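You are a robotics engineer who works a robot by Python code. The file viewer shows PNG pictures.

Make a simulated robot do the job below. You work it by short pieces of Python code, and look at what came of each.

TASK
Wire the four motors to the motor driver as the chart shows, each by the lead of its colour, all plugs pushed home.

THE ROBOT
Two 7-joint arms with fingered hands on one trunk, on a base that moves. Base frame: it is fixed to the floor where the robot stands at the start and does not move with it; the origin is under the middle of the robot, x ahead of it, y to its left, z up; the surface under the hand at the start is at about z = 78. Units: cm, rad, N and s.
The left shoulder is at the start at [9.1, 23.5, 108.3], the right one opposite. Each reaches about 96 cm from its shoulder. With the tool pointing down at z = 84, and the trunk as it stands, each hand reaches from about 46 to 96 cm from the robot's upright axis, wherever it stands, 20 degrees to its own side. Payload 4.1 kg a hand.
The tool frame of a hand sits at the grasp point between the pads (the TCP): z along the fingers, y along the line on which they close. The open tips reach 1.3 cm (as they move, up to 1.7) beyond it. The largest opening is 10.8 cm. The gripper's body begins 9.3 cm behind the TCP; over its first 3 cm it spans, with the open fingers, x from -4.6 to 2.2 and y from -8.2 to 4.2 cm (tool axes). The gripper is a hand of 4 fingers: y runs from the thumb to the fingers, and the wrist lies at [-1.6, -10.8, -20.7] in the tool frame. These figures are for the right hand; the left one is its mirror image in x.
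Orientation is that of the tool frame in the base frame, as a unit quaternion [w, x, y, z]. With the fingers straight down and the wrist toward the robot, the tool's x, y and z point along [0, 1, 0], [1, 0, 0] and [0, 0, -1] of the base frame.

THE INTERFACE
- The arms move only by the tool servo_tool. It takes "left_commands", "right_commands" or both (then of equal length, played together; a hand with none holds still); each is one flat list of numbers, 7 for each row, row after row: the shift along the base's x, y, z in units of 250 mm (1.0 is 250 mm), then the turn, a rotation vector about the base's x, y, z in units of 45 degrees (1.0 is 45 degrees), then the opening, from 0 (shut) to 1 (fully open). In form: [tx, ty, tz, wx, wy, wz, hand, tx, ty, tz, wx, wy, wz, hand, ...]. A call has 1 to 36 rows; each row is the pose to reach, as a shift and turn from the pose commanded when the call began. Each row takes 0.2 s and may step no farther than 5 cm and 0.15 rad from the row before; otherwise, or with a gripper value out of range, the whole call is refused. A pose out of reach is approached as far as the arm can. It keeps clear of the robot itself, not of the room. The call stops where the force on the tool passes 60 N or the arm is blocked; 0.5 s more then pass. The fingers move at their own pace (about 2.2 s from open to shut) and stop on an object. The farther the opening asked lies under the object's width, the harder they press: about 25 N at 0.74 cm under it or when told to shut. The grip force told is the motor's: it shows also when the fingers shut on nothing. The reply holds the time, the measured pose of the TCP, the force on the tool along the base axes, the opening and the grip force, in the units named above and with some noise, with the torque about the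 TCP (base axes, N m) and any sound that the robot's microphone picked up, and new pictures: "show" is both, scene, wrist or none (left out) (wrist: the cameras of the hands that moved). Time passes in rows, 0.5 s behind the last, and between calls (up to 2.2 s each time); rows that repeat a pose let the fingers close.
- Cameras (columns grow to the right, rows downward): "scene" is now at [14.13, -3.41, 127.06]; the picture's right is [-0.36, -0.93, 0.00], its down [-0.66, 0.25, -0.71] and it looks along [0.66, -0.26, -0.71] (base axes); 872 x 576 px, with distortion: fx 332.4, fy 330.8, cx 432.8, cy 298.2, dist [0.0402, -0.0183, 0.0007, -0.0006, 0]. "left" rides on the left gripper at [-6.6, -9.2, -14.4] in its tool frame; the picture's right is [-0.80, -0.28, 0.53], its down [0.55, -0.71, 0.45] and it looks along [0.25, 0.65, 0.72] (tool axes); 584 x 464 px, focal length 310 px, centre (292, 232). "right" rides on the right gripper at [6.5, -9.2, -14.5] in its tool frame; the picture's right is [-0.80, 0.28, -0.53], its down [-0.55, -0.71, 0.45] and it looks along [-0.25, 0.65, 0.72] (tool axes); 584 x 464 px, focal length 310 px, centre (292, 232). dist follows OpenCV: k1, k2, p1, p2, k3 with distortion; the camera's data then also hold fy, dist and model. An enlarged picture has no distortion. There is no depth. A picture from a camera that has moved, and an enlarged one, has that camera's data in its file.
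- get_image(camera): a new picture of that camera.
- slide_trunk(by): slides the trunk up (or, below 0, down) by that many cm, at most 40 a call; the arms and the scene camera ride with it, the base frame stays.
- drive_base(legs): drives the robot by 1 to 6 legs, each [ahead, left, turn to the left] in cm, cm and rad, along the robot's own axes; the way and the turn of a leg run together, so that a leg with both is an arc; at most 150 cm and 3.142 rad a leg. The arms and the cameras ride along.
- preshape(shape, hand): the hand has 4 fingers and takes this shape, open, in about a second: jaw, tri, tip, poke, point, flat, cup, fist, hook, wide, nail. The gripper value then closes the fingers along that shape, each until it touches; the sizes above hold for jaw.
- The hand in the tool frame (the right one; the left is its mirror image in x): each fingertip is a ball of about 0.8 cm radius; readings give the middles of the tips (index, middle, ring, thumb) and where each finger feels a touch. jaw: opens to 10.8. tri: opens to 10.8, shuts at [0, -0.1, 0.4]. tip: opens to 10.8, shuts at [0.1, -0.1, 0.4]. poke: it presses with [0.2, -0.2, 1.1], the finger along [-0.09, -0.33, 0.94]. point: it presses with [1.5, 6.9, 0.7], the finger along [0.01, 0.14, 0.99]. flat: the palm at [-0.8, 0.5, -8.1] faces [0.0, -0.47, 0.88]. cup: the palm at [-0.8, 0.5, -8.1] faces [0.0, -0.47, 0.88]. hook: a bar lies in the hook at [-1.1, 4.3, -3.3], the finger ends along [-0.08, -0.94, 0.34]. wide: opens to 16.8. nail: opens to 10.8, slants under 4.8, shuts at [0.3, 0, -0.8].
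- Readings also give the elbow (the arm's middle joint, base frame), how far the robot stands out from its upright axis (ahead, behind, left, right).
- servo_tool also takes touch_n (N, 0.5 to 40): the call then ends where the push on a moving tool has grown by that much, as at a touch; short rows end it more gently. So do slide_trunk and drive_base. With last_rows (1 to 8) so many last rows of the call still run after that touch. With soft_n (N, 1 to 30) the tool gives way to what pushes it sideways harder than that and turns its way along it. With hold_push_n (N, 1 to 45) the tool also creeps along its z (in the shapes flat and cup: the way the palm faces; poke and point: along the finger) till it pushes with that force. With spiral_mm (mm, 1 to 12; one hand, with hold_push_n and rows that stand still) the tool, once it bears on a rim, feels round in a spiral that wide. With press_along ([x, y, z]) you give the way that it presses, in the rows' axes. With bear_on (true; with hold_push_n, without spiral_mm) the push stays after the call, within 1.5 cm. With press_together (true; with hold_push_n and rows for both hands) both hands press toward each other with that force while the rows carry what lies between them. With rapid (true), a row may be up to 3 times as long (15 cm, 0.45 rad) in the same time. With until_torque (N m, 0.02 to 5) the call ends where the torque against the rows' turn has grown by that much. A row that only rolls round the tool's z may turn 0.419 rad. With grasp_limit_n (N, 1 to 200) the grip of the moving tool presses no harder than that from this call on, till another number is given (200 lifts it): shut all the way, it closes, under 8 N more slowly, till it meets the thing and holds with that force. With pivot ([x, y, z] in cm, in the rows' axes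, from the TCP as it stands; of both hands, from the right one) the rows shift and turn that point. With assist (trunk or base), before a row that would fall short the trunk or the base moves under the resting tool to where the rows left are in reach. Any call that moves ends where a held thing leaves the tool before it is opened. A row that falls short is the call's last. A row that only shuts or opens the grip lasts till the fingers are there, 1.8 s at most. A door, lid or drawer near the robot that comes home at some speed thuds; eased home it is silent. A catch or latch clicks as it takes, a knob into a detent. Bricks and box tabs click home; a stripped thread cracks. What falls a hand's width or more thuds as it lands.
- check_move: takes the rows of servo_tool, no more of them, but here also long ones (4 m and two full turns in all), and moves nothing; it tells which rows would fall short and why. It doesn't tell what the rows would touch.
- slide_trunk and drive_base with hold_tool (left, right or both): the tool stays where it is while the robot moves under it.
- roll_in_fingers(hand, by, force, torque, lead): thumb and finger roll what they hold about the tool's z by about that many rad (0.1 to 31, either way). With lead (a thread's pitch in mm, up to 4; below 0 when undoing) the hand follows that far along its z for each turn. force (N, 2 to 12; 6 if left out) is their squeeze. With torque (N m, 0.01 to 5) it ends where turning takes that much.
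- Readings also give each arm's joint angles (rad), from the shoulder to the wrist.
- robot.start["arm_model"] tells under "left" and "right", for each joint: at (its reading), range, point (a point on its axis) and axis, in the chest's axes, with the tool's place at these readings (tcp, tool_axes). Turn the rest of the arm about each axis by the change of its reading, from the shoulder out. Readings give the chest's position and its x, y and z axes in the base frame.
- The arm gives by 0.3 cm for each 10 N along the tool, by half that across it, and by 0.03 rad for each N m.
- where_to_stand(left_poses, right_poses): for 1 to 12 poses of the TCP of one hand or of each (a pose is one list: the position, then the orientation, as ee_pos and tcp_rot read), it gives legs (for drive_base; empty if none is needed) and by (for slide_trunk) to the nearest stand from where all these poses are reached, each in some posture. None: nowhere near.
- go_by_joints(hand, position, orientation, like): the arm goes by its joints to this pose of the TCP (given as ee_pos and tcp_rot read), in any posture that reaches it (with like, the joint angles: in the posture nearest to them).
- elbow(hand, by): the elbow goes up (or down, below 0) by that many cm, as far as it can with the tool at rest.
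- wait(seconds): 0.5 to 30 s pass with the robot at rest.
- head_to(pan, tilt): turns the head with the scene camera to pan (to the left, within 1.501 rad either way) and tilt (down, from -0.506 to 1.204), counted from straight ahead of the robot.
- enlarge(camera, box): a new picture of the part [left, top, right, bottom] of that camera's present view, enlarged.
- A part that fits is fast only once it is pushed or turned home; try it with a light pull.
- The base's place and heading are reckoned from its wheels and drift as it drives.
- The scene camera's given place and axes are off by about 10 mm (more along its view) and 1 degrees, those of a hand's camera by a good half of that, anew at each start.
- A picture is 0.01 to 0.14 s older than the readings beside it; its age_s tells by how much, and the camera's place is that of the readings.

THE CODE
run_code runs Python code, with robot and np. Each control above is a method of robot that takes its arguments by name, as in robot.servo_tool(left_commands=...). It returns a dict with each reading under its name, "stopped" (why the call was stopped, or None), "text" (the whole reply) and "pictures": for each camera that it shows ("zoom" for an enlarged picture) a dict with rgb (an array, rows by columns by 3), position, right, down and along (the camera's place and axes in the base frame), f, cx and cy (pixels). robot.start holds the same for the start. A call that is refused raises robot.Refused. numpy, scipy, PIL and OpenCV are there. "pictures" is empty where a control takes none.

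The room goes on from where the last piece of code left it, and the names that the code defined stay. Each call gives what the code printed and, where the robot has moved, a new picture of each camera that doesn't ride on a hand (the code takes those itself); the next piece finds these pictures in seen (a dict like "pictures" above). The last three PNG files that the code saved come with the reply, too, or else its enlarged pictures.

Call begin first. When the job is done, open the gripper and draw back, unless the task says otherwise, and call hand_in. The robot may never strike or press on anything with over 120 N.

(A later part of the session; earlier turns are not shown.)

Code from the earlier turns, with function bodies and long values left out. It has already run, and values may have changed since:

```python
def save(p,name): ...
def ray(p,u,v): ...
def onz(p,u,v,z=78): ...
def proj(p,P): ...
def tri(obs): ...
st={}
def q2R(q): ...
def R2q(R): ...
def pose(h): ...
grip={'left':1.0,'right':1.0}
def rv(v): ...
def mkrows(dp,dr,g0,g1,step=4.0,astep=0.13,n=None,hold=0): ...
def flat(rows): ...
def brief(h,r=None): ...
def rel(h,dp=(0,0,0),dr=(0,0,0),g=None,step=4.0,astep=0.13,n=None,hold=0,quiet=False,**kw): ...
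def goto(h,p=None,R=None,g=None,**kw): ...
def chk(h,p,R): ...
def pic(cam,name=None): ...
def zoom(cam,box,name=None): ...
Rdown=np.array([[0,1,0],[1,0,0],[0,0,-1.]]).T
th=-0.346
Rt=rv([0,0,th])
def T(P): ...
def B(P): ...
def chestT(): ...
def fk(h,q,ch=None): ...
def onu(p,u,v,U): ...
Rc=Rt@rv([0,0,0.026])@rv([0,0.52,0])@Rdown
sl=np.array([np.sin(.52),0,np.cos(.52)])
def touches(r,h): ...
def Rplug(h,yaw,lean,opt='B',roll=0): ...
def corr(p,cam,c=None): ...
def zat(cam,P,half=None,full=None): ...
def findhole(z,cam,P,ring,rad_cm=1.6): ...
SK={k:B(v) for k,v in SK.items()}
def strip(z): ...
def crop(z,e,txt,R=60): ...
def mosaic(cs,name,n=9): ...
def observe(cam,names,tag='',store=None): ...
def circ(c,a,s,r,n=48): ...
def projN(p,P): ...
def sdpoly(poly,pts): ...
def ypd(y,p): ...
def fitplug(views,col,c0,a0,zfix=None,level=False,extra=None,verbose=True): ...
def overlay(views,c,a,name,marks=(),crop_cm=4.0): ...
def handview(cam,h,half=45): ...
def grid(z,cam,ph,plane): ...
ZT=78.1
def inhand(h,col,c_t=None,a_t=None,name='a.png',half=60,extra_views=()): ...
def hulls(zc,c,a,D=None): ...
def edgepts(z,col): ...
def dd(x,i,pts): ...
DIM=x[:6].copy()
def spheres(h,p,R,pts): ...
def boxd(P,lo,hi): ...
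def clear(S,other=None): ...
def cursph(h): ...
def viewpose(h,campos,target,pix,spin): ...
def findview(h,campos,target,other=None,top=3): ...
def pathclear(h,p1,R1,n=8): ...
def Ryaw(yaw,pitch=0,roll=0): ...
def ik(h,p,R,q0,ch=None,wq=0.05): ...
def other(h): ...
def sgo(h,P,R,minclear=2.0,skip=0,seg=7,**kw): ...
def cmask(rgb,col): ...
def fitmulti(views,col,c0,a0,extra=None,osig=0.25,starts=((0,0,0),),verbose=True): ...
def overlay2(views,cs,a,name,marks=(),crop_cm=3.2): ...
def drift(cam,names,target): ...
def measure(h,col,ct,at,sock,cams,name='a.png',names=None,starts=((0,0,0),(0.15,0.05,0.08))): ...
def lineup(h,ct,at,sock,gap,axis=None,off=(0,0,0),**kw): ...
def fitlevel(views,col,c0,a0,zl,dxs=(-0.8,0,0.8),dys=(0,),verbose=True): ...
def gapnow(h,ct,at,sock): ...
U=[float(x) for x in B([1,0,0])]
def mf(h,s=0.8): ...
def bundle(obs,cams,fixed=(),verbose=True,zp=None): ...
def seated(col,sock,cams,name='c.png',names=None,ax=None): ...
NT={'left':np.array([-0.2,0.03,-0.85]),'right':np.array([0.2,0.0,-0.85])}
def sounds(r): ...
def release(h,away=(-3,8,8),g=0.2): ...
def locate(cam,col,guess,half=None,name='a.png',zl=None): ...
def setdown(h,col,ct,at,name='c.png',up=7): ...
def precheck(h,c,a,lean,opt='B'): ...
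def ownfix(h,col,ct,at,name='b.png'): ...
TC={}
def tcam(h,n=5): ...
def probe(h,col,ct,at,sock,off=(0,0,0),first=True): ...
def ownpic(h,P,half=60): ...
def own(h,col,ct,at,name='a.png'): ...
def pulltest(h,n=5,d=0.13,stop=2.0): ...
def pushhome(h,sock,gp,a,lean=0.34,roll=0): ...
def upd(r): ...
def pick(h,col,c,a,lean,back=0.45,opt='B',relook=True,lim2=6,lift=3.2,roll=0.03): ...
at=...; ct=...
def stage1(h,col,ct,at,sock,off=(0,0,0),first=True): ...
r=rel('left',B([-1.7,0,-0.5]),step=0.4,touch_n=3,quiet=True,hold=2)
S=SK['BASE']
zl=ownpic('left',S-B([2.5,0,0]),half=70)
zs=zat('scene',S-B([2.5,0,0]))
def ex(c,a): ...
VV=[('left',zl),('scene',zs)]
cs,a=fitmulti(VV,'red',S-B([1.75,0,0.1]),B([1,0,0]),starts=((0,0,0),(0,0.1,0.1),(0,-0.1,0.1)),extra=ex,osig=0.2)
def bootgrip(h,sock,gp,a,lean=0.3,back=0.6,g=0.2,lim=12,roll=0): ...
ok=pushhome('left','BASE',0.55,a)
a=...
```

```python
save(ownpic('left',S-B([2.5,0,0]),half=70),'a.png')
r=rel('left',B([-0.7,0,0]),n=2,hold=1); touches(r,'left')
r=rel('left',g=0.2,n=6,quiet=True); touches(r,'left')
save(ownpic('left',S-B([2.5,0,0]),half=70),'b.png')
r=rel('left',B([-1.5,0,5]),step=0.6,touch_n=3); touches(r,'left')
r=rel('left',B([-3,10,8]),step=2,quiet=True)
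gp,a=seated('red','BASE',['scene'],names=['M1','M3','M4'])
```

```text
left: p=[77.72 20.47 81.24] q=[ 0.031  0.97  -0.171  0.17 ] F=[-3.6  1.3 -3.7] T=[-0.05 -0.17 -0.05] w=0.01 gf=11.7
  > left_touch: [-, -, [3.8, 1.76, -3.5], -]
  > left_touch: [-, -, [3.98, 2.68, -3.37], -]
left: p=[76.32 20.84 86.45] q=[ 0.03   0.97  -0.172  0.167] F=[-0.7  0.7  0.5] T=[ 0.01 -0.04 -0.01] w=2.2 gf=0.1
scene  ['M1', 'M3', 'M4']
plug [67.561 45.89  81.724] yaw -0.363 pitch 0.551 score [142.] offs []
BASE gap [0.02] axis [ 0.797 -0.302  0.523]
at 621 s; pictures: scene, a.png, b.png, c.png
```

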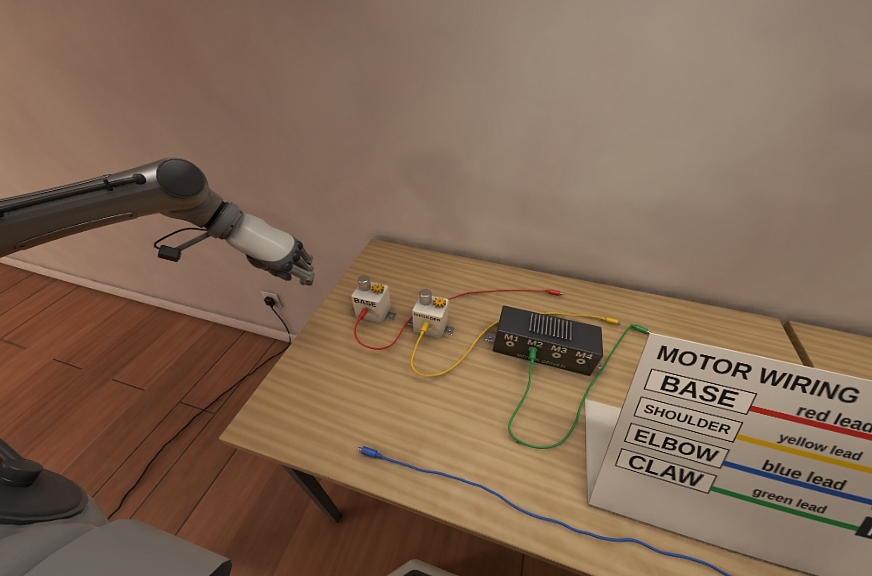

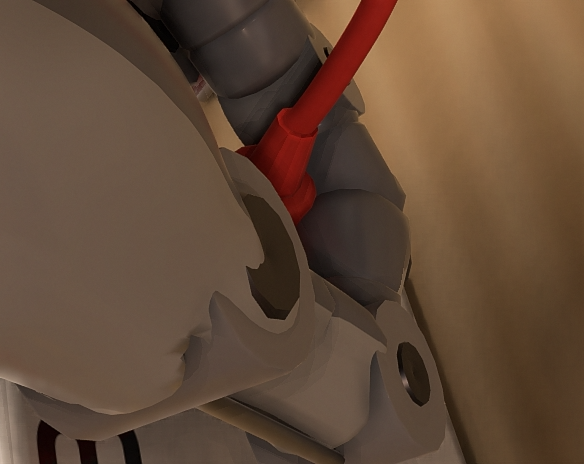

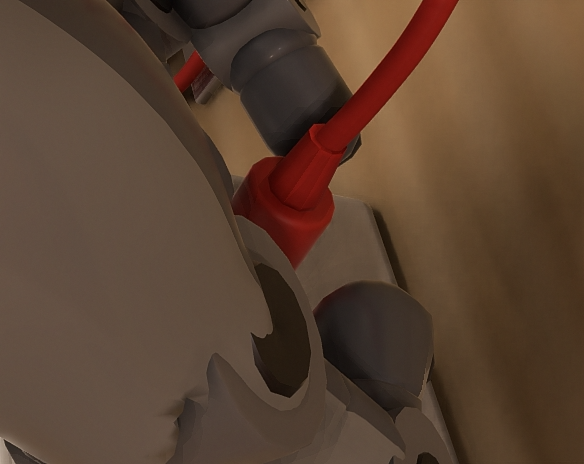

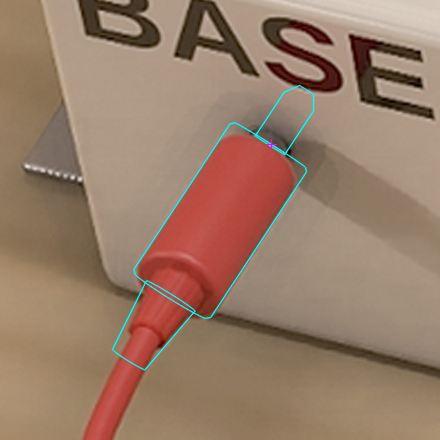

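```python
def seated(col,sock,cams,name='c.png',names=None,starts=((0,0,0),(-0.4,0,0.08),(-0.4,0,-0.08))):
    ax=B([1,0,0]); S=SK[sock]; VV=[]
    for cam in cams:
        z=zat(cam,S-1.6*ax,half=None if cam!='scene' else 60)
        sh=drift(cam,[n for n in (names or SK) if n!=sock],S); z=dict(z); z['position']=z['position']+sh; VV.append((cam,z))
    def ex(c,a):
        t=((S-c)@ax)/(a@ax); return np.r_[1.0*(c+t*a-S),0.6*(a-ax)]
    cs,a=fitmulti(VV,col,S-1.4*ax,ax,starts=starts,extra=ex,osig=0.15)
    gaps=[((S-c)@ax)/(a@ax)-DIM[1]/2 for c in cs]
    print(sock,'gap',np.round(gaps,2),'axis',T(a)); overlay2(VV,cs,a,name,marks=[S]); return float(np.mean(gaps)),a
goto('left',B([60,52,90]),Rplug('left',1.0,0.35),quiet=True,hold=3)
gp,a=seated('red','BASE',['left','scene'],names=['M1','M3','M4'])
```

```text
left  []
scene  ['M1', 'M3', 'M4']
plug [66.684 45.305 82.574] yaw 0.036 pitch -0.090 score [123. 161.] offs [-0.08 -0.12]
BASE gap [0.63 0.58] axis [ 0.995  0.036 -0.09 ]
at 623 s; pictures: scene, c.png
```

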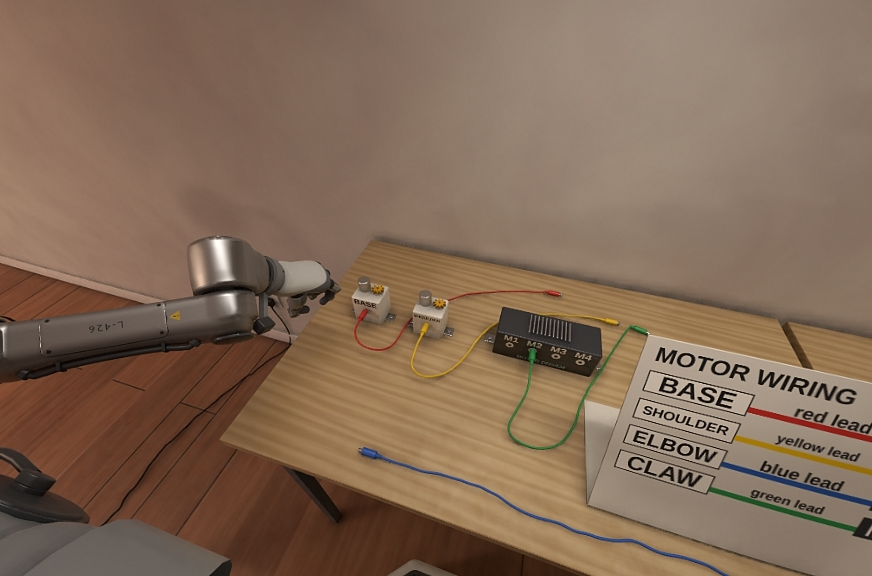

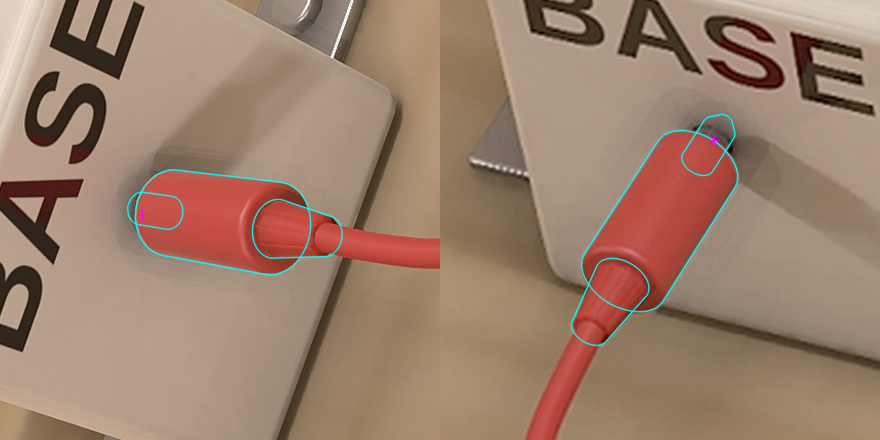

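```python
def bootgrip(h,sock,gp,a,lean=0.3,back=0.6,g=0.2,lim=12,roll=0,dz=0.14):
    Rn=Rplug(h,0,lean,roll=roll); Pb=SK[sock]-a*(gp+2.6+back)+[0,0,dz]; P=Pb-Rn@NT[h]
    if np.linalg.norm(P-pose(h)[0])>2.5: goto(h,P+B([-1,0,4]),Rn,g=g,quiet=True,step=2.5)
    r=goto(h,P,Rn,step=0.6,touch_n=3,quiet=True); touches(r,h)
    if r['stopped']: return False
    rel(h,n=2,quiet=True); goto(h,P,Rn,quiet=True,hold=2); print('place error',T(pose(h)[0]-P))
    r=rel(h,g=0,n=10,grasp_limit_n=lim); touches(r,h); print(st[h+'_fingertips'])
    return True
def pushboot(h,sock):
    p_,R_=pose(h); tc=st.get(h+'_touch')
    if not(tc and tc[0] and tc[3]): print('not pinched',tc); return False
    m=0.5*(np.array(tc[0])+np.array(tc[3])); C=T(p_+R_@m-SK[sock]); print('pinch',m,'rel socket',C)
    if m[2]<-1.0: print('sleeve too high in the pinch'); return False
    r=rel(h,B([0,np.clip(-C[1],-.3,.3)*0.7,np.clip(-C[2],-.5,.5)*0.7]),n=2,hold=2,quiet=True); p0=T(pose(h)[0]); snap=False
    for F,n in ((8,8),(14,7),(14,7),(17,7)):
        r=rel(h,n=n,hold_push_n=F,press_along=U,quiet=True); sounds(r); tc=st.get(h+'_touch'); print(F,'moved',T(pose(h)[0])-p0,'F',T(st[h+'_ft_force']),st[h+'_gripper_width'],st[h+'_grip_force'],tc)
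        if snap: break
        if 'snap' in r['text'] or 'click' in r['text']: snap=True; continue
        if r['stopped'] or not(tc and tc[0] and tc[3]) or tc[1] or tc[2]: break
    return snap
def pushhome(h,sock,gp,a,lean=0.38,roll=0,dz=0.14):
    if not bootgrip(h,sock,gp,a,lean=lean,roll=roll,dz=dz): print('no grip'); return False
    p_,R_=pose(h); save(ownpic(h,p_+R_@[0,0,-.7]),'a.png')
    return pushboot(h,sock)
ok=pushhome('left','BASE',0.55,a); print(ok)
if ok:
    release('left',away=(-3,10,6)); gp,a=seated('red','BASE',['scene'],names=['M1','M3','M4'])
```

```text
place error [-0.019  0.056  0.061]
left: p=[76.89 20.62 82.19] q=[ 0.031  0.967 -0.169  0.187] F=[-1.1  2.1  0.7] T=[ 0.03 -0.01  0.04] w=0.08 gf=12.3
  > left_touch: [[-0.08, 0.4, -0.69], -, -, [0.07, -0.24, -0.56]]
[[-0.32, 0.77, -0.81], [0.88, -0.31, -6.34], [2.7, -0.38, -7.08], [-0.18, -0.91, -0.8]]
pinch [-0.005  0.08  -0.625] rel socket [-3.501 -0.093  0.361]
  text: []
8 moved [ 0.452  0.014 -0.11 ] F [-6.372  0.573  0.4  ] 0.24 11.8 [[-0.16, 0.42, -0.86], None, None, [0.09, -0.39, -0.67]]
  text: ['heard: snap']
14 moved [ 0.851 -0.002 -0.06 ] F [-9.549  1.129  0.2  ] 0.27 11.9 [[-0.21, 0.41, -0.87], None, None, [-0.03, -0.36, -0.79]]
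  text: []
14 moved [ 0.889 -0.02  -0.08 ] F [-14.57    2.082  -0.9  ] 0.34 12.1 [[-0.21, 0.46, -0.94], None, None, [0.08, -0.45, -0.66]]
True
  text: []
left: p=[76.24 20.76 86.88] q=[ 0.031  0.967 -0.169  0.188] F=[ 0.1 -0.5 -0.7] T=[0.01 0.   0.01] w=2.18 gf=0.0
  text: []
scene  ['M1', 'M3', 'M4']
plug [67.361 45.549 82.438] yaw -0.028 pitch -0.016 score [173.] offs []
BASE gap [-0.05] axis [ 0.999 -0.028 -0.016]
at 647 s; pictures: scene, a.png, c.png
```

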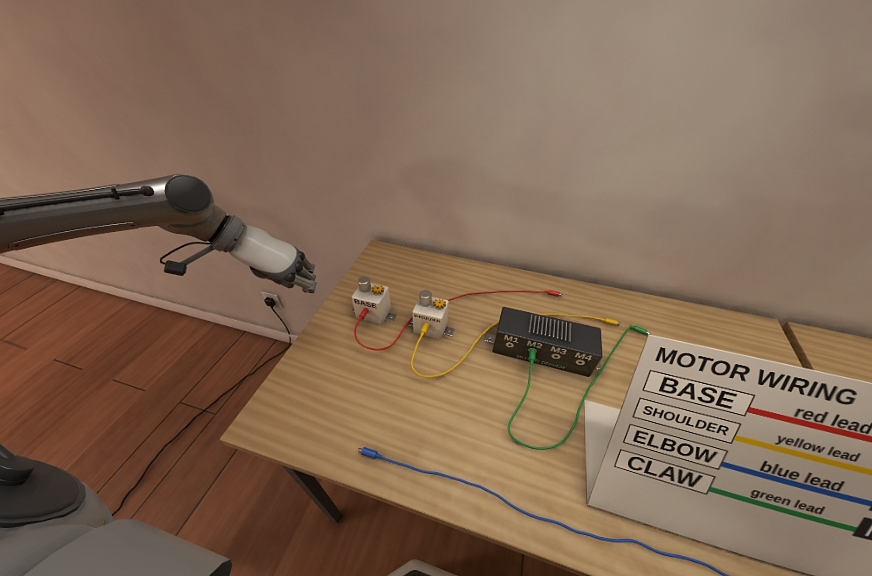

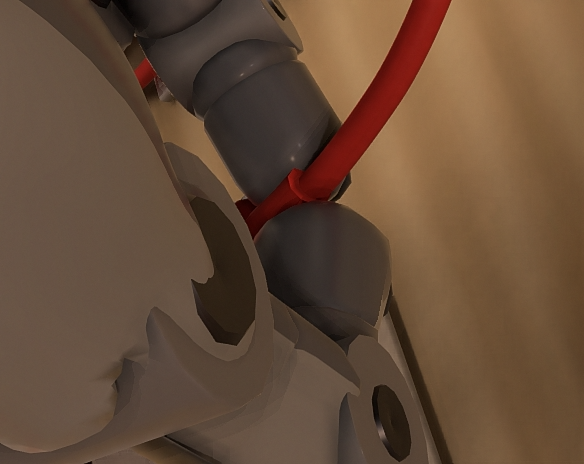

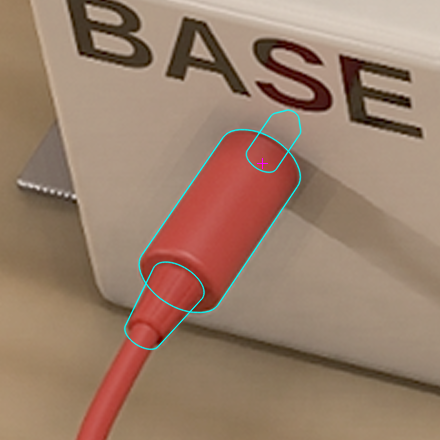

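```python
goto('left',B([62,48,108]),Ryaw(-0.3),quiet=True)
r=upd(robot.drive_base(legs=[[-7,-9,0]])); print(st['robot x, y, heading'],r['stopped'],T(pose('left')[0]),T(pose('right')[0]))
r=upd(robot.head_to(pan=-0.25,tilt=0.9)); s4=r['pictures']['scene']
Rp=Rplug('right',-np.pi/2,0)
print(chk('right',B([39,-36,92]),Rp)); print(st['right_joint angles'])
```

```text
[2.0, 2.61, -0.338] None [ 55.442  39.11  107.97 ] [ 59.269 -40.946 117.95 ]
every row is in reach
right fingertips at the last pose, as now bent (base frame): [[26.1, -47.5, 92.8], [23.9, -47.9, 97.1], [22.9, -49.4, 97.9], [23.1, -46.5, 92.9]]
[1.864, 1.73, -1.628, 1.796, 2.241, -1.086, -0.665]
at 653 s; pictures: scene
```

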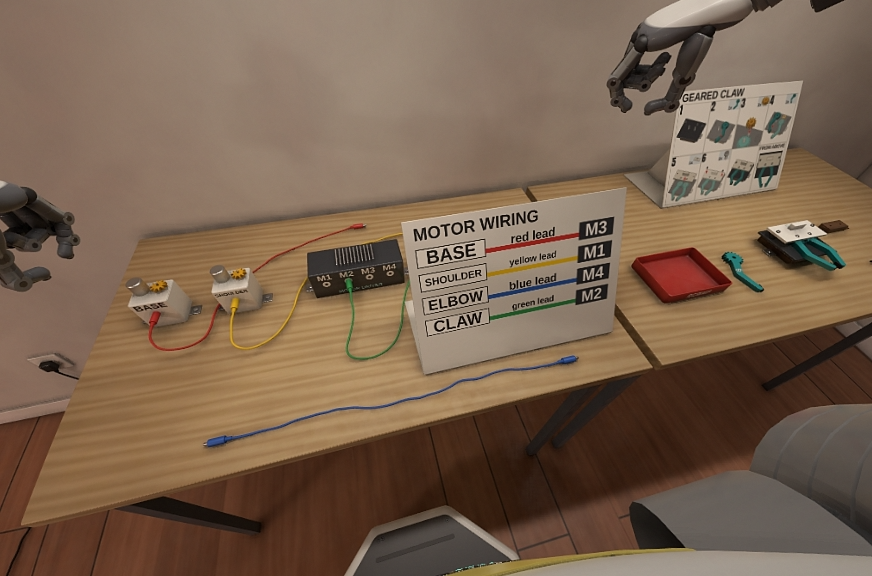

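```python
g=onz(corr(s4,'scene'),569,360,78.75); print(T(g))
sgo('right',B([42,-38,116]),Rp,g=0.22)
sgo('right',B([38,-38,92]),Rp,hold=2); print(st['right_joint angles'],T(st['right_elbow']))
TC['right']=tcam('right',2)
c,a=locate('right','blue',g,name='c.png'); pic('right','b.png'); precheck('right',c,a,0)
```

```text
[ 40.165 -34.483  78.75 ]
NOT MOVED [11.8 11.6 11.6 12.  12.7 13.5 14.3 15.3] right hand would fall short: row 8 (row 8: joint 4 at its end (1 is at the shoulder); short by 0.7 cm and 0.035 rad; another posture of the arm reaches the last pose; with assist the robot looks for a place from which the rows are in reach)
[-0.045, 2.107, -0.939, 2.519, -0.232, -0.55, 2.08] [ 10.875 -55.023 137.53 ]
[[  6.644  -9.28  -14.602]
 [  6.653  -9.283 -14.602]]
[[-0. -0.  0.]
 [ 0.  0. -0.]]
plug [ 40.316 -34.224  78.75 ] yaw -1.539 pitch 0.000 score [175.] offs []
every row is in reach margin 0.18 [-0.8 -2.   0.7 -2.3  1.1  7.  13.5 21.4 13.1 17.7 23.8 29.8 35.2 36.4 38.8 40.6]
at 662 s; pictures: scene, c.png, b.png
```

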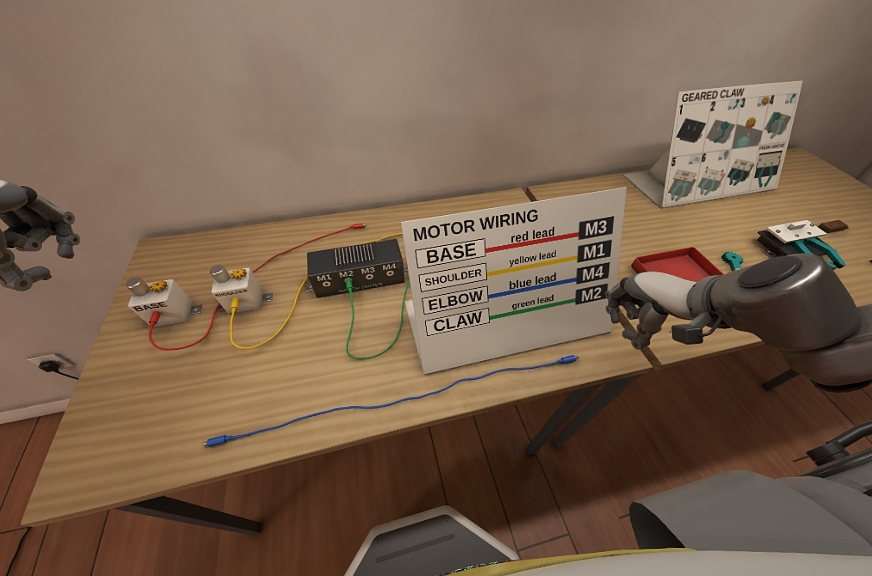

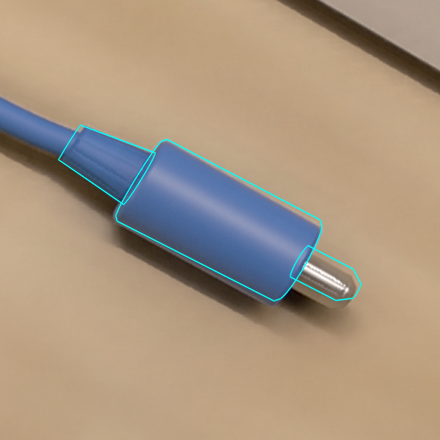

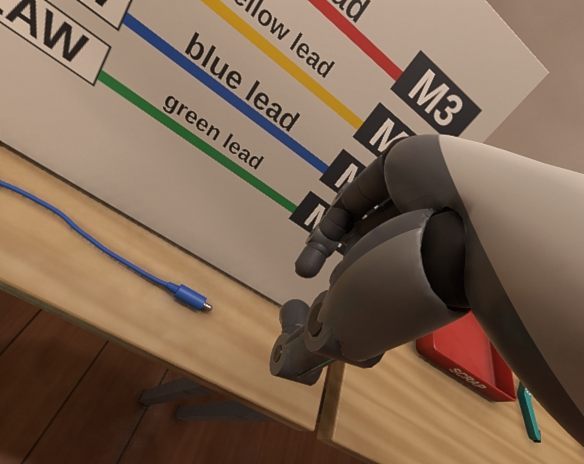

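```python
TC['right']=(np.array([6.53,-9.22,-14.5]),TC['right'][1])
p=corr(pic('right'),'right'); print(T(onz(p,0,143,78.1)),T(onz(p,270,298,78.1)),'tray',T(onz(p,420,352,78.1)),T(onz(p,490,398,78.1)))
ok=pick('right','blue',c,a,0.0,back=0.2,lim2=9); print(ok)
```

```text
[ 44.029 -14.514  78.1  ] [ 44.6   -41.576  78.1  ] tray [ 49.205 -64.416  78.1  ] [ 49.075 -79.271  78.1  ]
plug [ 40.361 -34.401  78.75 ] yaw -1.574 pitch 0.000 score [145.] offs []
[ 40.382 -34.436  84.71 ] [ 40.386 -34.401  78.65 ]
right: p=[ 26.31 -46.09  84.72] q=[0.011 0.81  0.586 0.008] F=[-0.4  0.1 -0.3] T=[-0.01 -0.02  0.01] w=0.0 gf=5.8
right: p=[ 26.2  -45.94  87.86] q=[0.011 0.81  0.586 0.008] F=[-0.3  0.2  0.1] T=[0.   0.01 0.04] w=0.0 gf=8.7
False
at 672 s; pictures: scene, a.png, b.png
```

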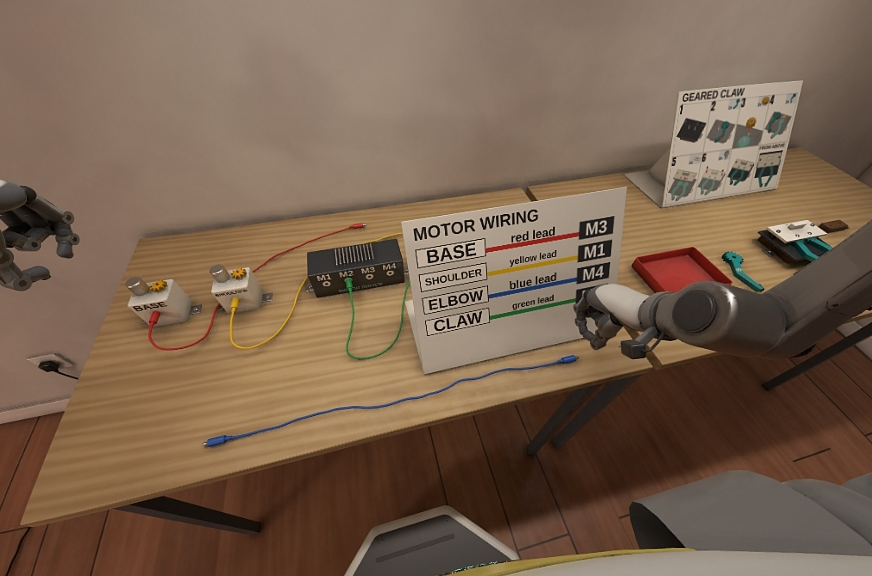

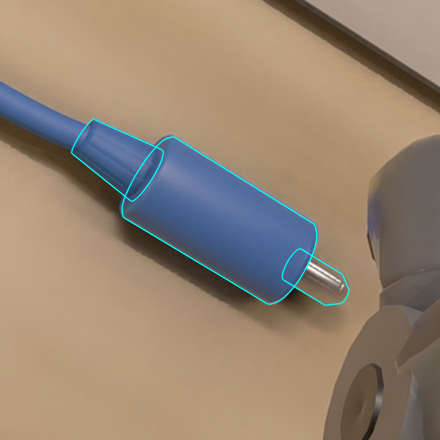

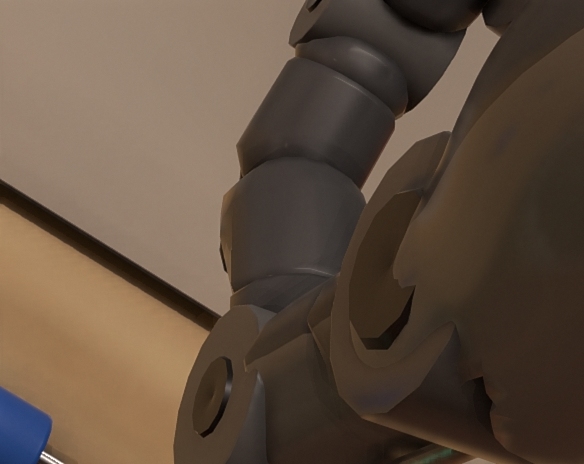

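```python
print(st['right_joint angles'],T(st['right_elbow']),st['chest position'])
print(chk('right',B([40.4,-34.4,78.3]),pose('right')[1]))
print(r['text'][-600:])
```

```text
[-0.993, 2.429, -0.147, 2.365, -0.585, -0.731, 2.709] [ 24.843 -49.009 139.04 ] [2.26, 2.43, 120.5]
right hand would fall short: row 2, 3 (row 2: joint 1, 2 at its end (1 is at the shoulder); short by 3.3 cm and 0.0 rad; another posture of the arm reaches the last pose; with assist the robot looks for a place from which the rows are in reach)
right fingertips at the last pose, as now bent (base frame): [[27.0, -46.0, 78.9], [25.7, -46.8, 84.5], [24.9, -48.5, 85.2], [26.0, -45.7, 79.1]]
]
right_ft_torque: [-0.01, -0.01, 0.02]
right_gripper_width: 1.73
right_grip_force: 0.0
right_shape: nail
right_fingertips: [[0.14, 1.61, -0.79], [-1.1, -0.43, -5.08], [-2.74, -0.77, -5.92], [0.09, -1.65, -0.93]]
right_joint angles: [1.864, 1.73, -1.628, 1.796, 2.241, -1.086, -0.665]
right_elbow: [-0.63, -58.18, 136.4]
trunk travel left (down, up): [-71.2, 22.8]
robot x, y, heading: [2.02, 2.61, -0.338]
stands out: [63.0, 28.9, 68.4, 66.0]
chest position: [2.46, 2.27, 120.52]
chest axes: [[0.9433, -0.332, -0.003], [0.332, 0.9433, 0.0001], [0.0028, -0.0011, 1.0]]
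head pan, tilt: [-0.248, 0.901]
at 672 s; pictures: scene
```

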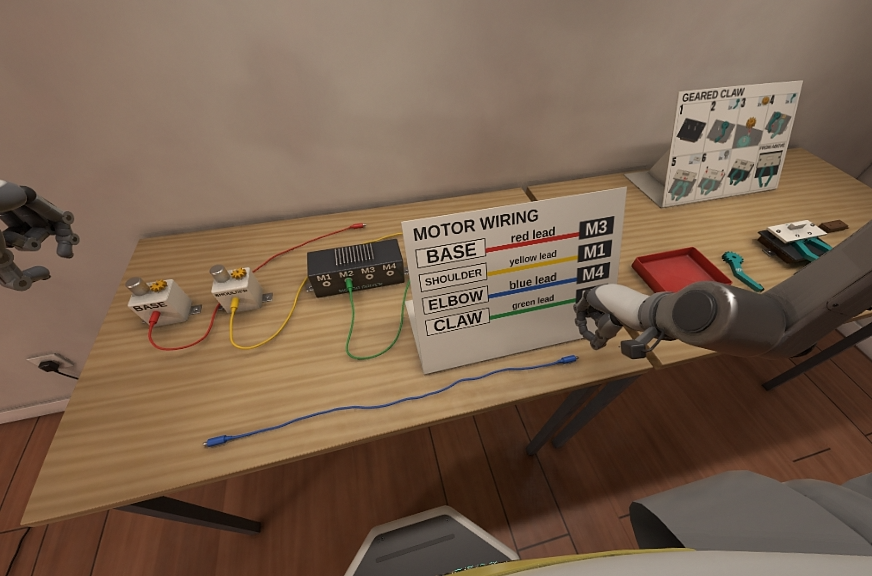

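```python
r=rel('right',B([-1,-4,4]),g=0.22,hold=4)
for i in range(2):
    r=upd(robot.elbow(hand='right',by=-15)); print(r['stopped'],T(st['right_elbow']),st['right_joint angles'])
print(chk('right',B([40.4,-34.4,78.3]),pose('right')[1]))
```

```text
right: p=[ 23.93 -49.52  91.71] q=[0.011 0.81  0.586 0.008] F=[ 0.   0.  -0.5] T=[ 0.02  0.01 -0.04] w=2.5 gf=0.1
None [  8.831 -56.312 134.94 ] [0.382, 2.037, -1.335, 2.505, -0.185, -0.538, 1.923]
None [  8.738 -56.261 135.36 ] [0.379, 2.037, -1.333, 2.505, -0.185, -0.539, 1.923]
every row is in reach
right fingertips at the last pose, as now bent (base frame): [[28.3, -46.4, 79.2], [25.6, -46.7, 83.4], [24.7, -48.3, 84.3], [24.4, -45.3, 79.2]]
at 676 s; pictures: scene
```

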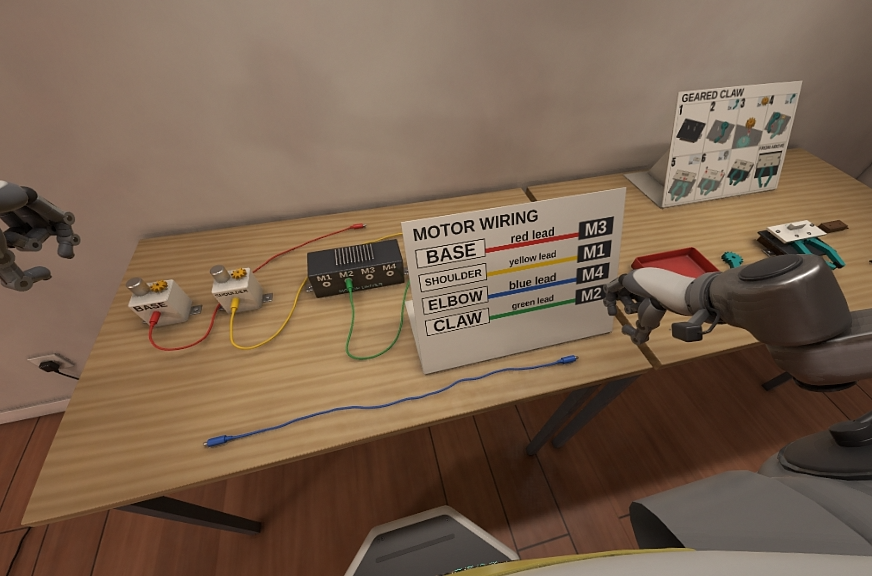

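```python
r=goto('right',B([40,-36,85]),None,step=1.5,touch_n=4)
r=upd(robot.elbow(hand='right',by=-20)); print(r['stopped'],T(st['right_elbow']),st['right_joint angles'])
import inspect
def pick(h,col,c,a,lean,back=0.45,opt='B',relook=True,lim2=6,lift=3.2,roll=0.03,high=8):
    rl=-roll if (h=='left')==(opt=='B') else roll
    def target(c,a):
        Rp=Rplug(h,np.arctan2(a[1],a[0])-th,lean,opt,roll=rl); P=c-back*a-Rp@NT[h]; P[2]=ZT+0.55; return P,Rp
    P,Rp=target(c,a)
    goto(h,P+[0,0,high],Rp,g=0.22,quiet=True,step=2.5)
    r=goto(h,P+[0,0,3.5],Rp,touch_n=4,step=1,quiet=True,hold=0)
    if r['stopped'] or np.linalg.norm(pose(h)[0]-P-[0,0,3.5])>0.6: print('STOP',r['stopped'],T(pose(h)[0]),st[h+'_joint angles']); return False
    if relook:
        upd(robot.wait(seconds=0.5))
        z=ownpic(h,c,half=70); cs,a2=fitlevel([(h,z)],col,c,a,c[2],dxs=(0,)); overlay2([(h,z)],cs,a2,'a.png')
        if np.linalg.norm(cs[0]-c)<0.6: c,a=cs[0],a2; P,Rp=target(c,a)
    r=goto(h,P,Rp,touch_n=4,step=0.5,quiet=True); touches(r,h)
    if r['stopped'] or np.linalg.norm(pose(h)[0]-P)>0.6: print('SHORT',T(pose(h)[0]),st[h+'_joint angles']); return False
    r=goto(h,P,Rp,quiet=True,hold=1)
    r=rel(h,n=6,hold_push_n=4,press_along=[0,0,-1],quiet=True); touches(r,h); print(T(pose(h)[0]),T(P))
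    r=rel(h,g=0.0,n=8,hold_push_n=4,press_along=[0,0,-1],grasp_limit_n=5); touches(r,h)
    r=rel(h,[0,0,lift],step=0.8,quiet=True); touches(r,h)
    r=rel(h,g=0.0,n=2,grasp_limit_n=lim2); touches(r,h)
    p_,R_=pose(h); save(zat(h,p_+R_@[0,0,-.5],half=60),'b.png')
    return st.get(h+'_touch') is not None and st[h+'_gripper_width']>0.4
ok=pick('right','blue',c,a,0.0,back=0.2,lim2=9,high=5); print(ok)
```

```text
right: p=[ 25.4  -47.4   85.09] q=[0.011 0.81  0.586 0.008] F=[ 0.3 -0.4  0.4] T=[-0.03 -0.02 -0.02] w=2.5 gf=0.0
None [ -0.037 -56.246 108.03 ] [-0.456, 1.223, -0.208, 2.512, 0.319, -1.009, 0.976]
plug [ 40.472 -34.363  78.75 ] yaw -1.543 pitch 0.000 score [113.] offs []
  > right_touch: [[-0.06, 4.06, -1.81], -, -, -]
[ 40.622 -34.424  77.88 ] [ 40.497 -34.362  78.65 ]
right: p=[ 26.56 -46.14  77.95] q=[0.012 0.811 0.584 0.012] F=[0.7 1.  4.5] T=[ 0.03  0.01 -0.02] w=1.18 gf=4.9
  > right_touch: [[0.42, 0.7, -0.49], -, -, [0.32, -0.69, -0.65]]
  > right_touch: [[0.29, 0.58, -0.7], -, -, [0.12, -0.68, -0.67]]
right: p=[ 26.44 -46.15  80.95] q=[0.012 0.811 0.584 0.012] F=[-0.2  0.8  0.2] T=[ 0.02  0.   -0.01] w=0.87 gf=8.8
  > right_touch: [[0.35, 0.57, -0.71], -, -, [0.27, -0.7, -0.68]]
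True
at 692 s; pictures: scene, a.png, b.png
```

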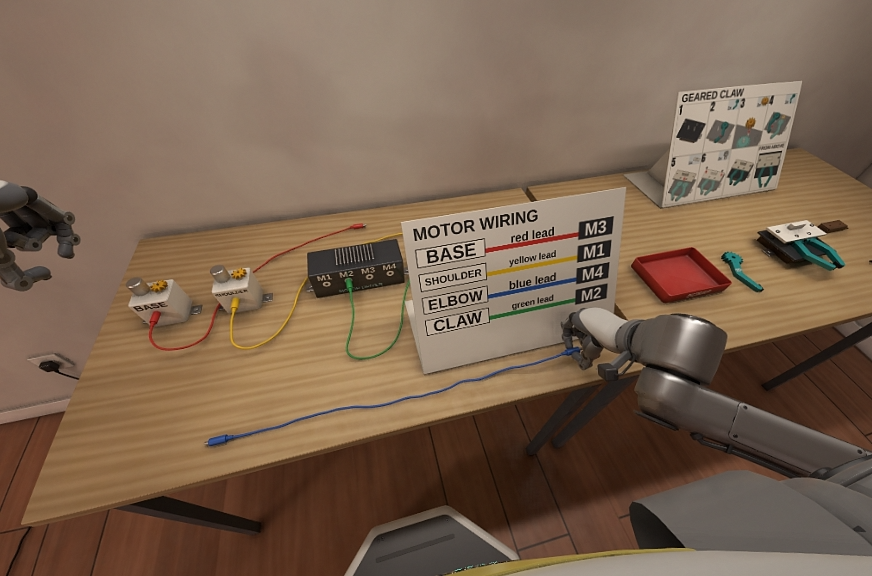

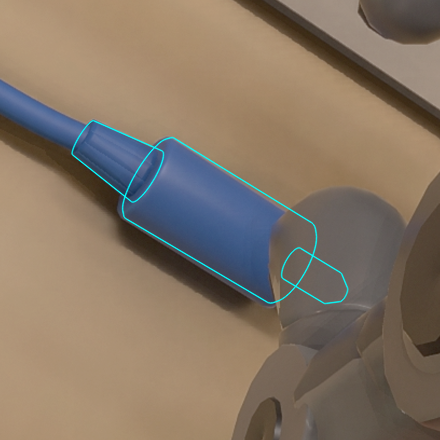

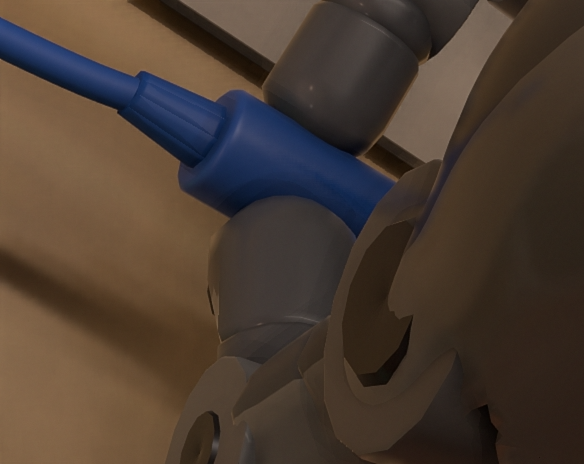

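```python
P=pose('right')[0]+B([-1.2,-21,0]); print(chk('right',P,pose('right')[1]).split('\n')[0])
r=goto('right',P,None,step=1.2,touch_n=4); touches(r,'right')
if not r['stopped']:
    r=rel('right',[0,0,-3.2],step=0.4,touch_n=2.5); 
    r=rel('right',g=0.22,n=6,quiet=True)
    r=rel('right',B([0,-2,12]),step=2); print(st['right_joint angles'],T(st['right_elbow']))
```

```text
every row is in reach
right: p=[ 18.32 -65.46  80.91] q=[0.012 0.811 0.584 0.012] F=[-0.3 -0.7  0.1] T=[0.02 0.01 0.  ] w=0.84 gf=9.1
  > right_touch: [[0.31, 0.55, -0.61], -, -, [0.13, -0.75, -0.7]]
right: p=[ 18.2  -65.37  78.16] q=[0.012 0.811 0.584 0.012] F=[-0.2  0.2  0.5] T=[0.01 0.02 0.01] w=0.89 gf=8.8 STOP: stopped in row 8 (right hand): the force on the tool changed by as much as was asked; the commanded pose now lies on the row's line, as far along as the tool got
right: p=[ 17.52 -67.33  90.08] q=[0.012 0.812 0.584 0.013] F=[-0.2  0.2  0.5] T=[ 0.02 -0.03  0.  ] w=2.54 gf=0.1
[-1.183, 1.531, 0.56, 2.124, 1.038, -0.374, 0.524] [ -2.905 -57.578 126.35 ]
at 708 s; pictures: scene
```

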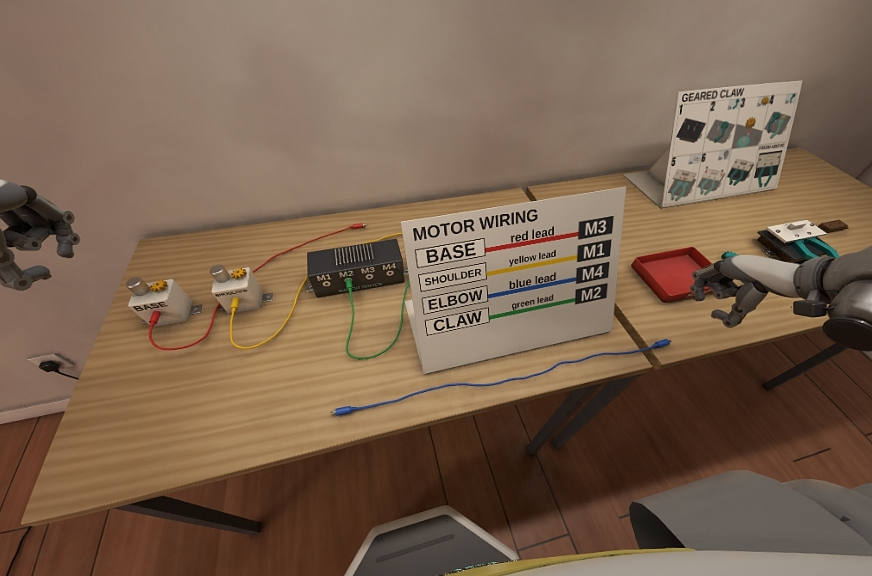

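```python
ok=sgo('right',B([50,-64,112]),Ryaw(0.0)) is not None; print(st['right_joint angles'],T(st['right_elbow']))
if ok:
    r=upd(robot.preshape(shape='jaw',hand='left')); grip['left']=1
    topn=np.array([59.3+0.7,-25.6,104.7])
    p=corr(pic('scene'),'scene'); print('top corners',T(onz(p,402,222,104.7)),T(onz(p,626,187,104.7)),'bottom',T(onz(p,424,373,78.1)),T(onz(p,611,333,78.1)))
    ok=sgo('left',B([60,20,116]),Rc,g=0.6) is not None
    if ok: ok=sgo('left',B(topn+10*sl),Rc,hold=2) is not None
    pl=corr(pic('left','a.png'),'left'); print(st['left_joint angles'],T(st['left_elbow']))
```

```text
[-0.73, 1.679, 0.86, 1.752, 1.688, -1.047, 0.099] [  5.381 -58.332 127.5  ]
top corners [ 58.993  -5.039 104.7  ] [ 59.581 -46.997 104.7  ] bottom [44.457 -5.201 78.1  ] [ 44.367 -47.144  78.1  ]
NOT MOVED [19.2 14.6 10.9  9.1  8.9  8.9  8.8  8.8] left hand would fall short: row 11, 12 (row 11: the arm is stretched; short by 0.9 cm and 0.0 rad; no clear posture reaches the last pose from here; it does with the base 7.1 cm ahead and -7.1 to the left; it does with the tool turned by [-0.157, -0.506, 0.0] rad about the base axes; with assist the robot looks for a place from which the rows are in reach)
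[1.539, 1.012, -1.005, 1.866, 1.705, -1.773, 1.216] [ 40.804  48.428 129.71 ]
at 717 s; pictures: scene, a.png
```

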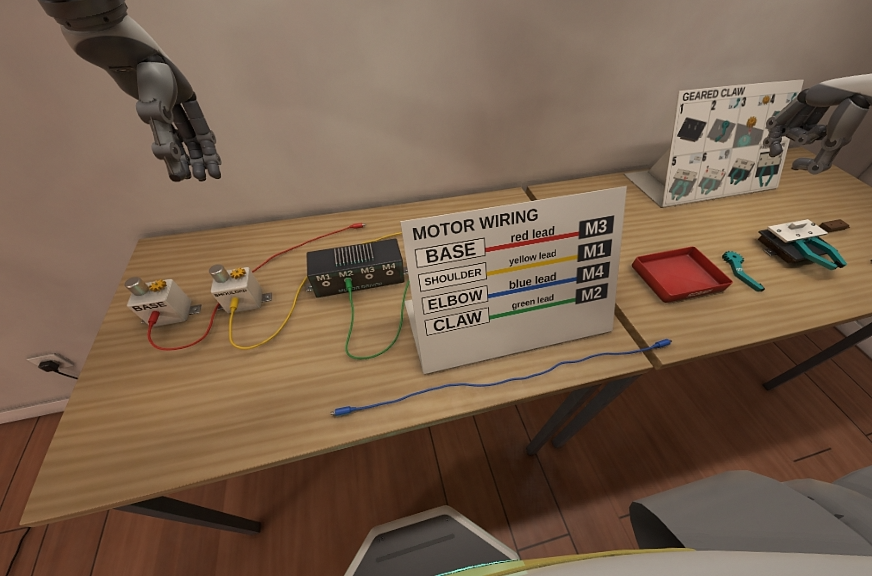

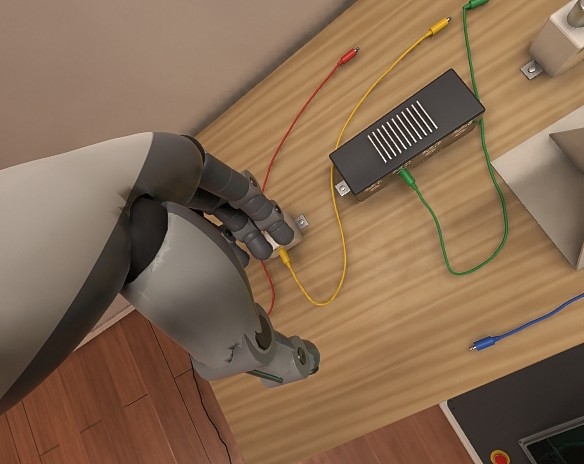

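```python
r=upd(robot.drive_base(legs=[[2,-8,0]])); print(st['robot x, y, heading'],r['stopped'],T(pose('right')[0]))
Rc=Rt@rv([0,0,0.01])@rv([0,0.52,0])@Rdown
topn=np.array([59.6,-26.0,104.7])
ok=sgo('left',B(topn+9*sl),Rc,hold=2) is not None
pl=corr(pic('left','a.png'),'left'); print(st['left_joint angles'],T(st['left_elbow']))
```

```text
[1.55, -5.4, -0.343] None [ 51.999 -71.939 112.04 ]
[1.824, 0.094, -1.131, 1.054, 1.555, -1.702, 1.326] [ 47.69    5.032 129.64 ]
at 726 s; pictures: scene, a.png
```

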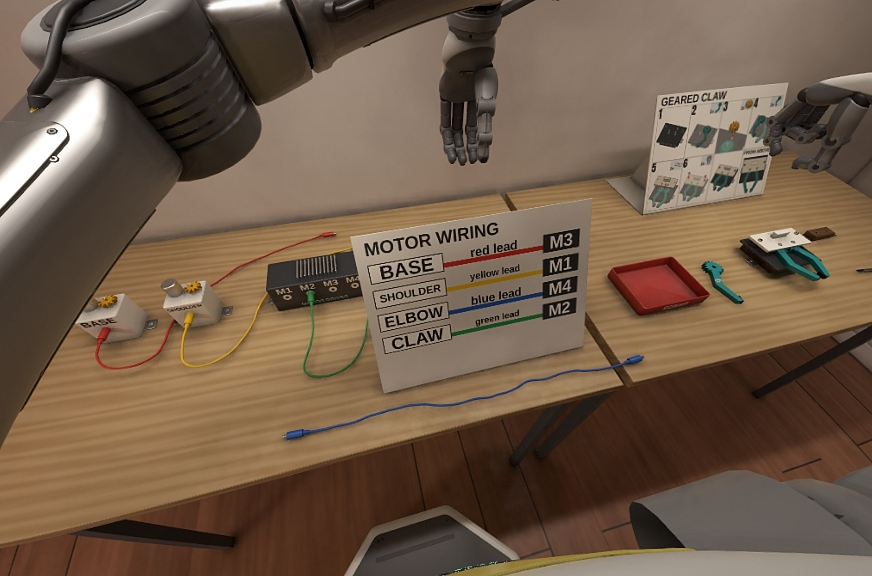

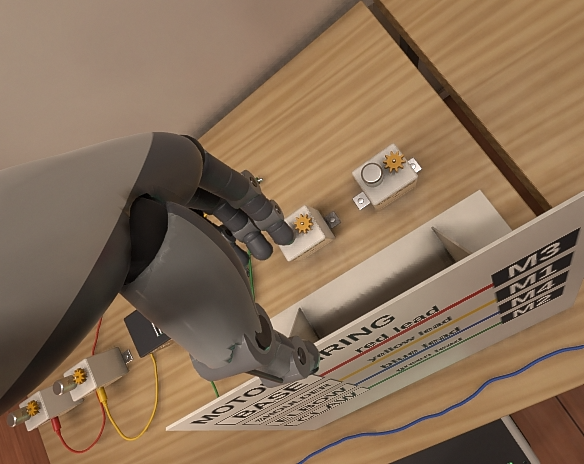

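```python
TL=T(onz(pl,165,430,104.55)); TR=T(onz(pl,583,197,104.55)); print(TL,TR)
dirv=(TR-TL)/np.linalg.norm(TR-TL); mid=TL+dirv*21.0; print(mid,dirv)
yawc=np.arctan2(dirv[0],-dirv[1]); Rc=Rt@rv([0,0,yawc])@rv([0,0.52,0])@Rdown
G=mid-4.5*sl
r=goto('left',B(G),Rc,touch_n=3,step=1); touches(r,'left')
for g in (0.15,0.08):
    r=rel('left',g=g,hold=3,quiet=True); touches(r,'left')
r=rel('left',g=0.0,n=5,grasp_limit_n=25); touches(r,'left')
F0=mf('left',1.5); print(F0)
pa=pic('left','a.png')
r=rel('left',[0,0,1.0],step=0.25,hold=3); touches(r,'left'); print(mf('left',1.5),T(st['left_ft_torque']))
pb=pic('left','b.png')
```

```text
[ 58.919  -4.902 104.55 ] [ 59.24  -44.105 104.55 ]
[ 59.091 -25.901 104.55 ] [ 0.008 -1.     0.   ]
left: p=[ 44.77 -43.71 100.57] q=[-0.207  0.789  0.559 -0.147] F=[ 0.7 -0.4  0.1] T=[ 0.01  0.02 -0.01] w=6.47 gf=0.0
  > left_touch: [[-0.81, 0.34, 0.23], [0.97, 0.31, 0.34], [2.69, 0.36, -0.03], [-0.12, 0.14, 0.1]]
left: p=[ 44.77 -43.72 100.6 ] q=[-0.208  0.79   0.557 -0.147] F=[-0.2 -0.2  0.8] T=[-0.03  0.02 -0.06] w=0.65 gf=25.0
  > left_touch: [[-0.83, 0.43, 0.29], [0.91, 0.38, 0.17], [2.73, 0.42, -0.03], [-0.15, 0.13, 0.1]]
[-0.482 -0.078 -0.11 ]
left: p=[ 44.75 -43.67 101.46] q=[-0.207  0.789  0.559 -0.147] F=[-0.3  0.1 -2.2] T=[-0.07 -0.07  0.01] w=0.61 gf=25.1
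  > left_touch: [[-0.9, 0.45, 0.3], [0.91, 0.35, 0.26], [2.71, 0.41, 0.05], [-0.28, 0.15, 0.14]]
[-0.05   0.227 -2.55 ] [ 0.02  -0.056  0.01 ]
at 743 s; pictures: scene, a.png, b.png
```

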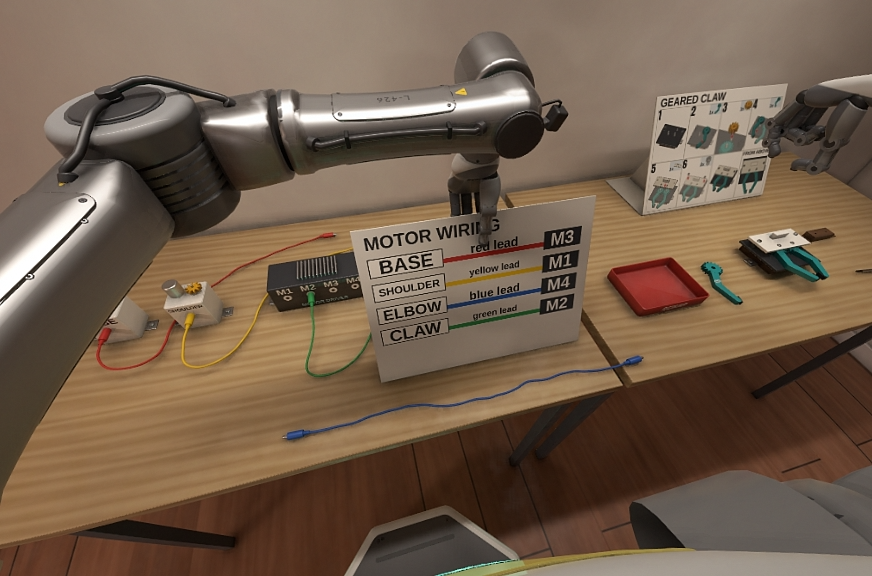

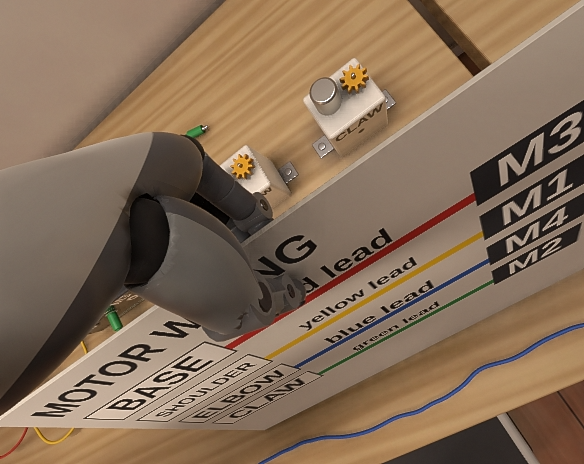

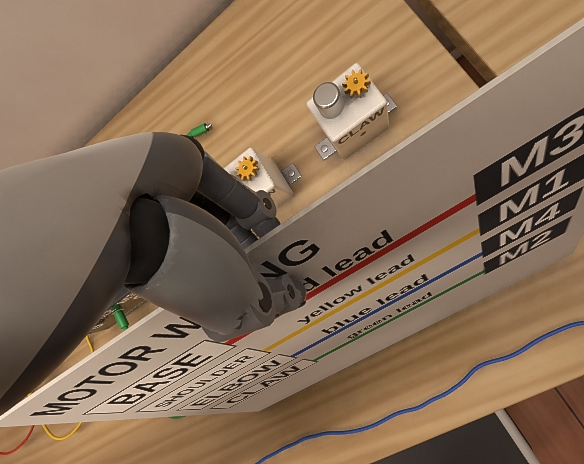

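```python
r=rel('left',B([-4,0,1.5]),step=0.4,hold=3,touch_n=4); touches(r,'left'); print(mf('left',1.5),T(st['left_ft_torque']))
pb=corr(pic('left','b.png'),'left'); zoom('scene',[320,280,620,440],'a.png');
```

```text
left: p=[ 41.06 -42.39 103.13] q=[-0.211  0.788  0.559 -0.148] F=[ 0.1 -0.2 -2.8] T=[-0.05 -0.06  0.02] w=0.5 gf=25.2
  > left_touch: [[-0.62, 0.4, 0.46], [0.89, 0.33, 0.32], [2.72, 0.08, -0.02], [-0.12, 0.04, 0.15]]
[ 0.002 -0.063 -2.59 ] [ 0.051 -0.024 -0.02 ]
at 747 s; pictures: scene, b.png, a.png
```

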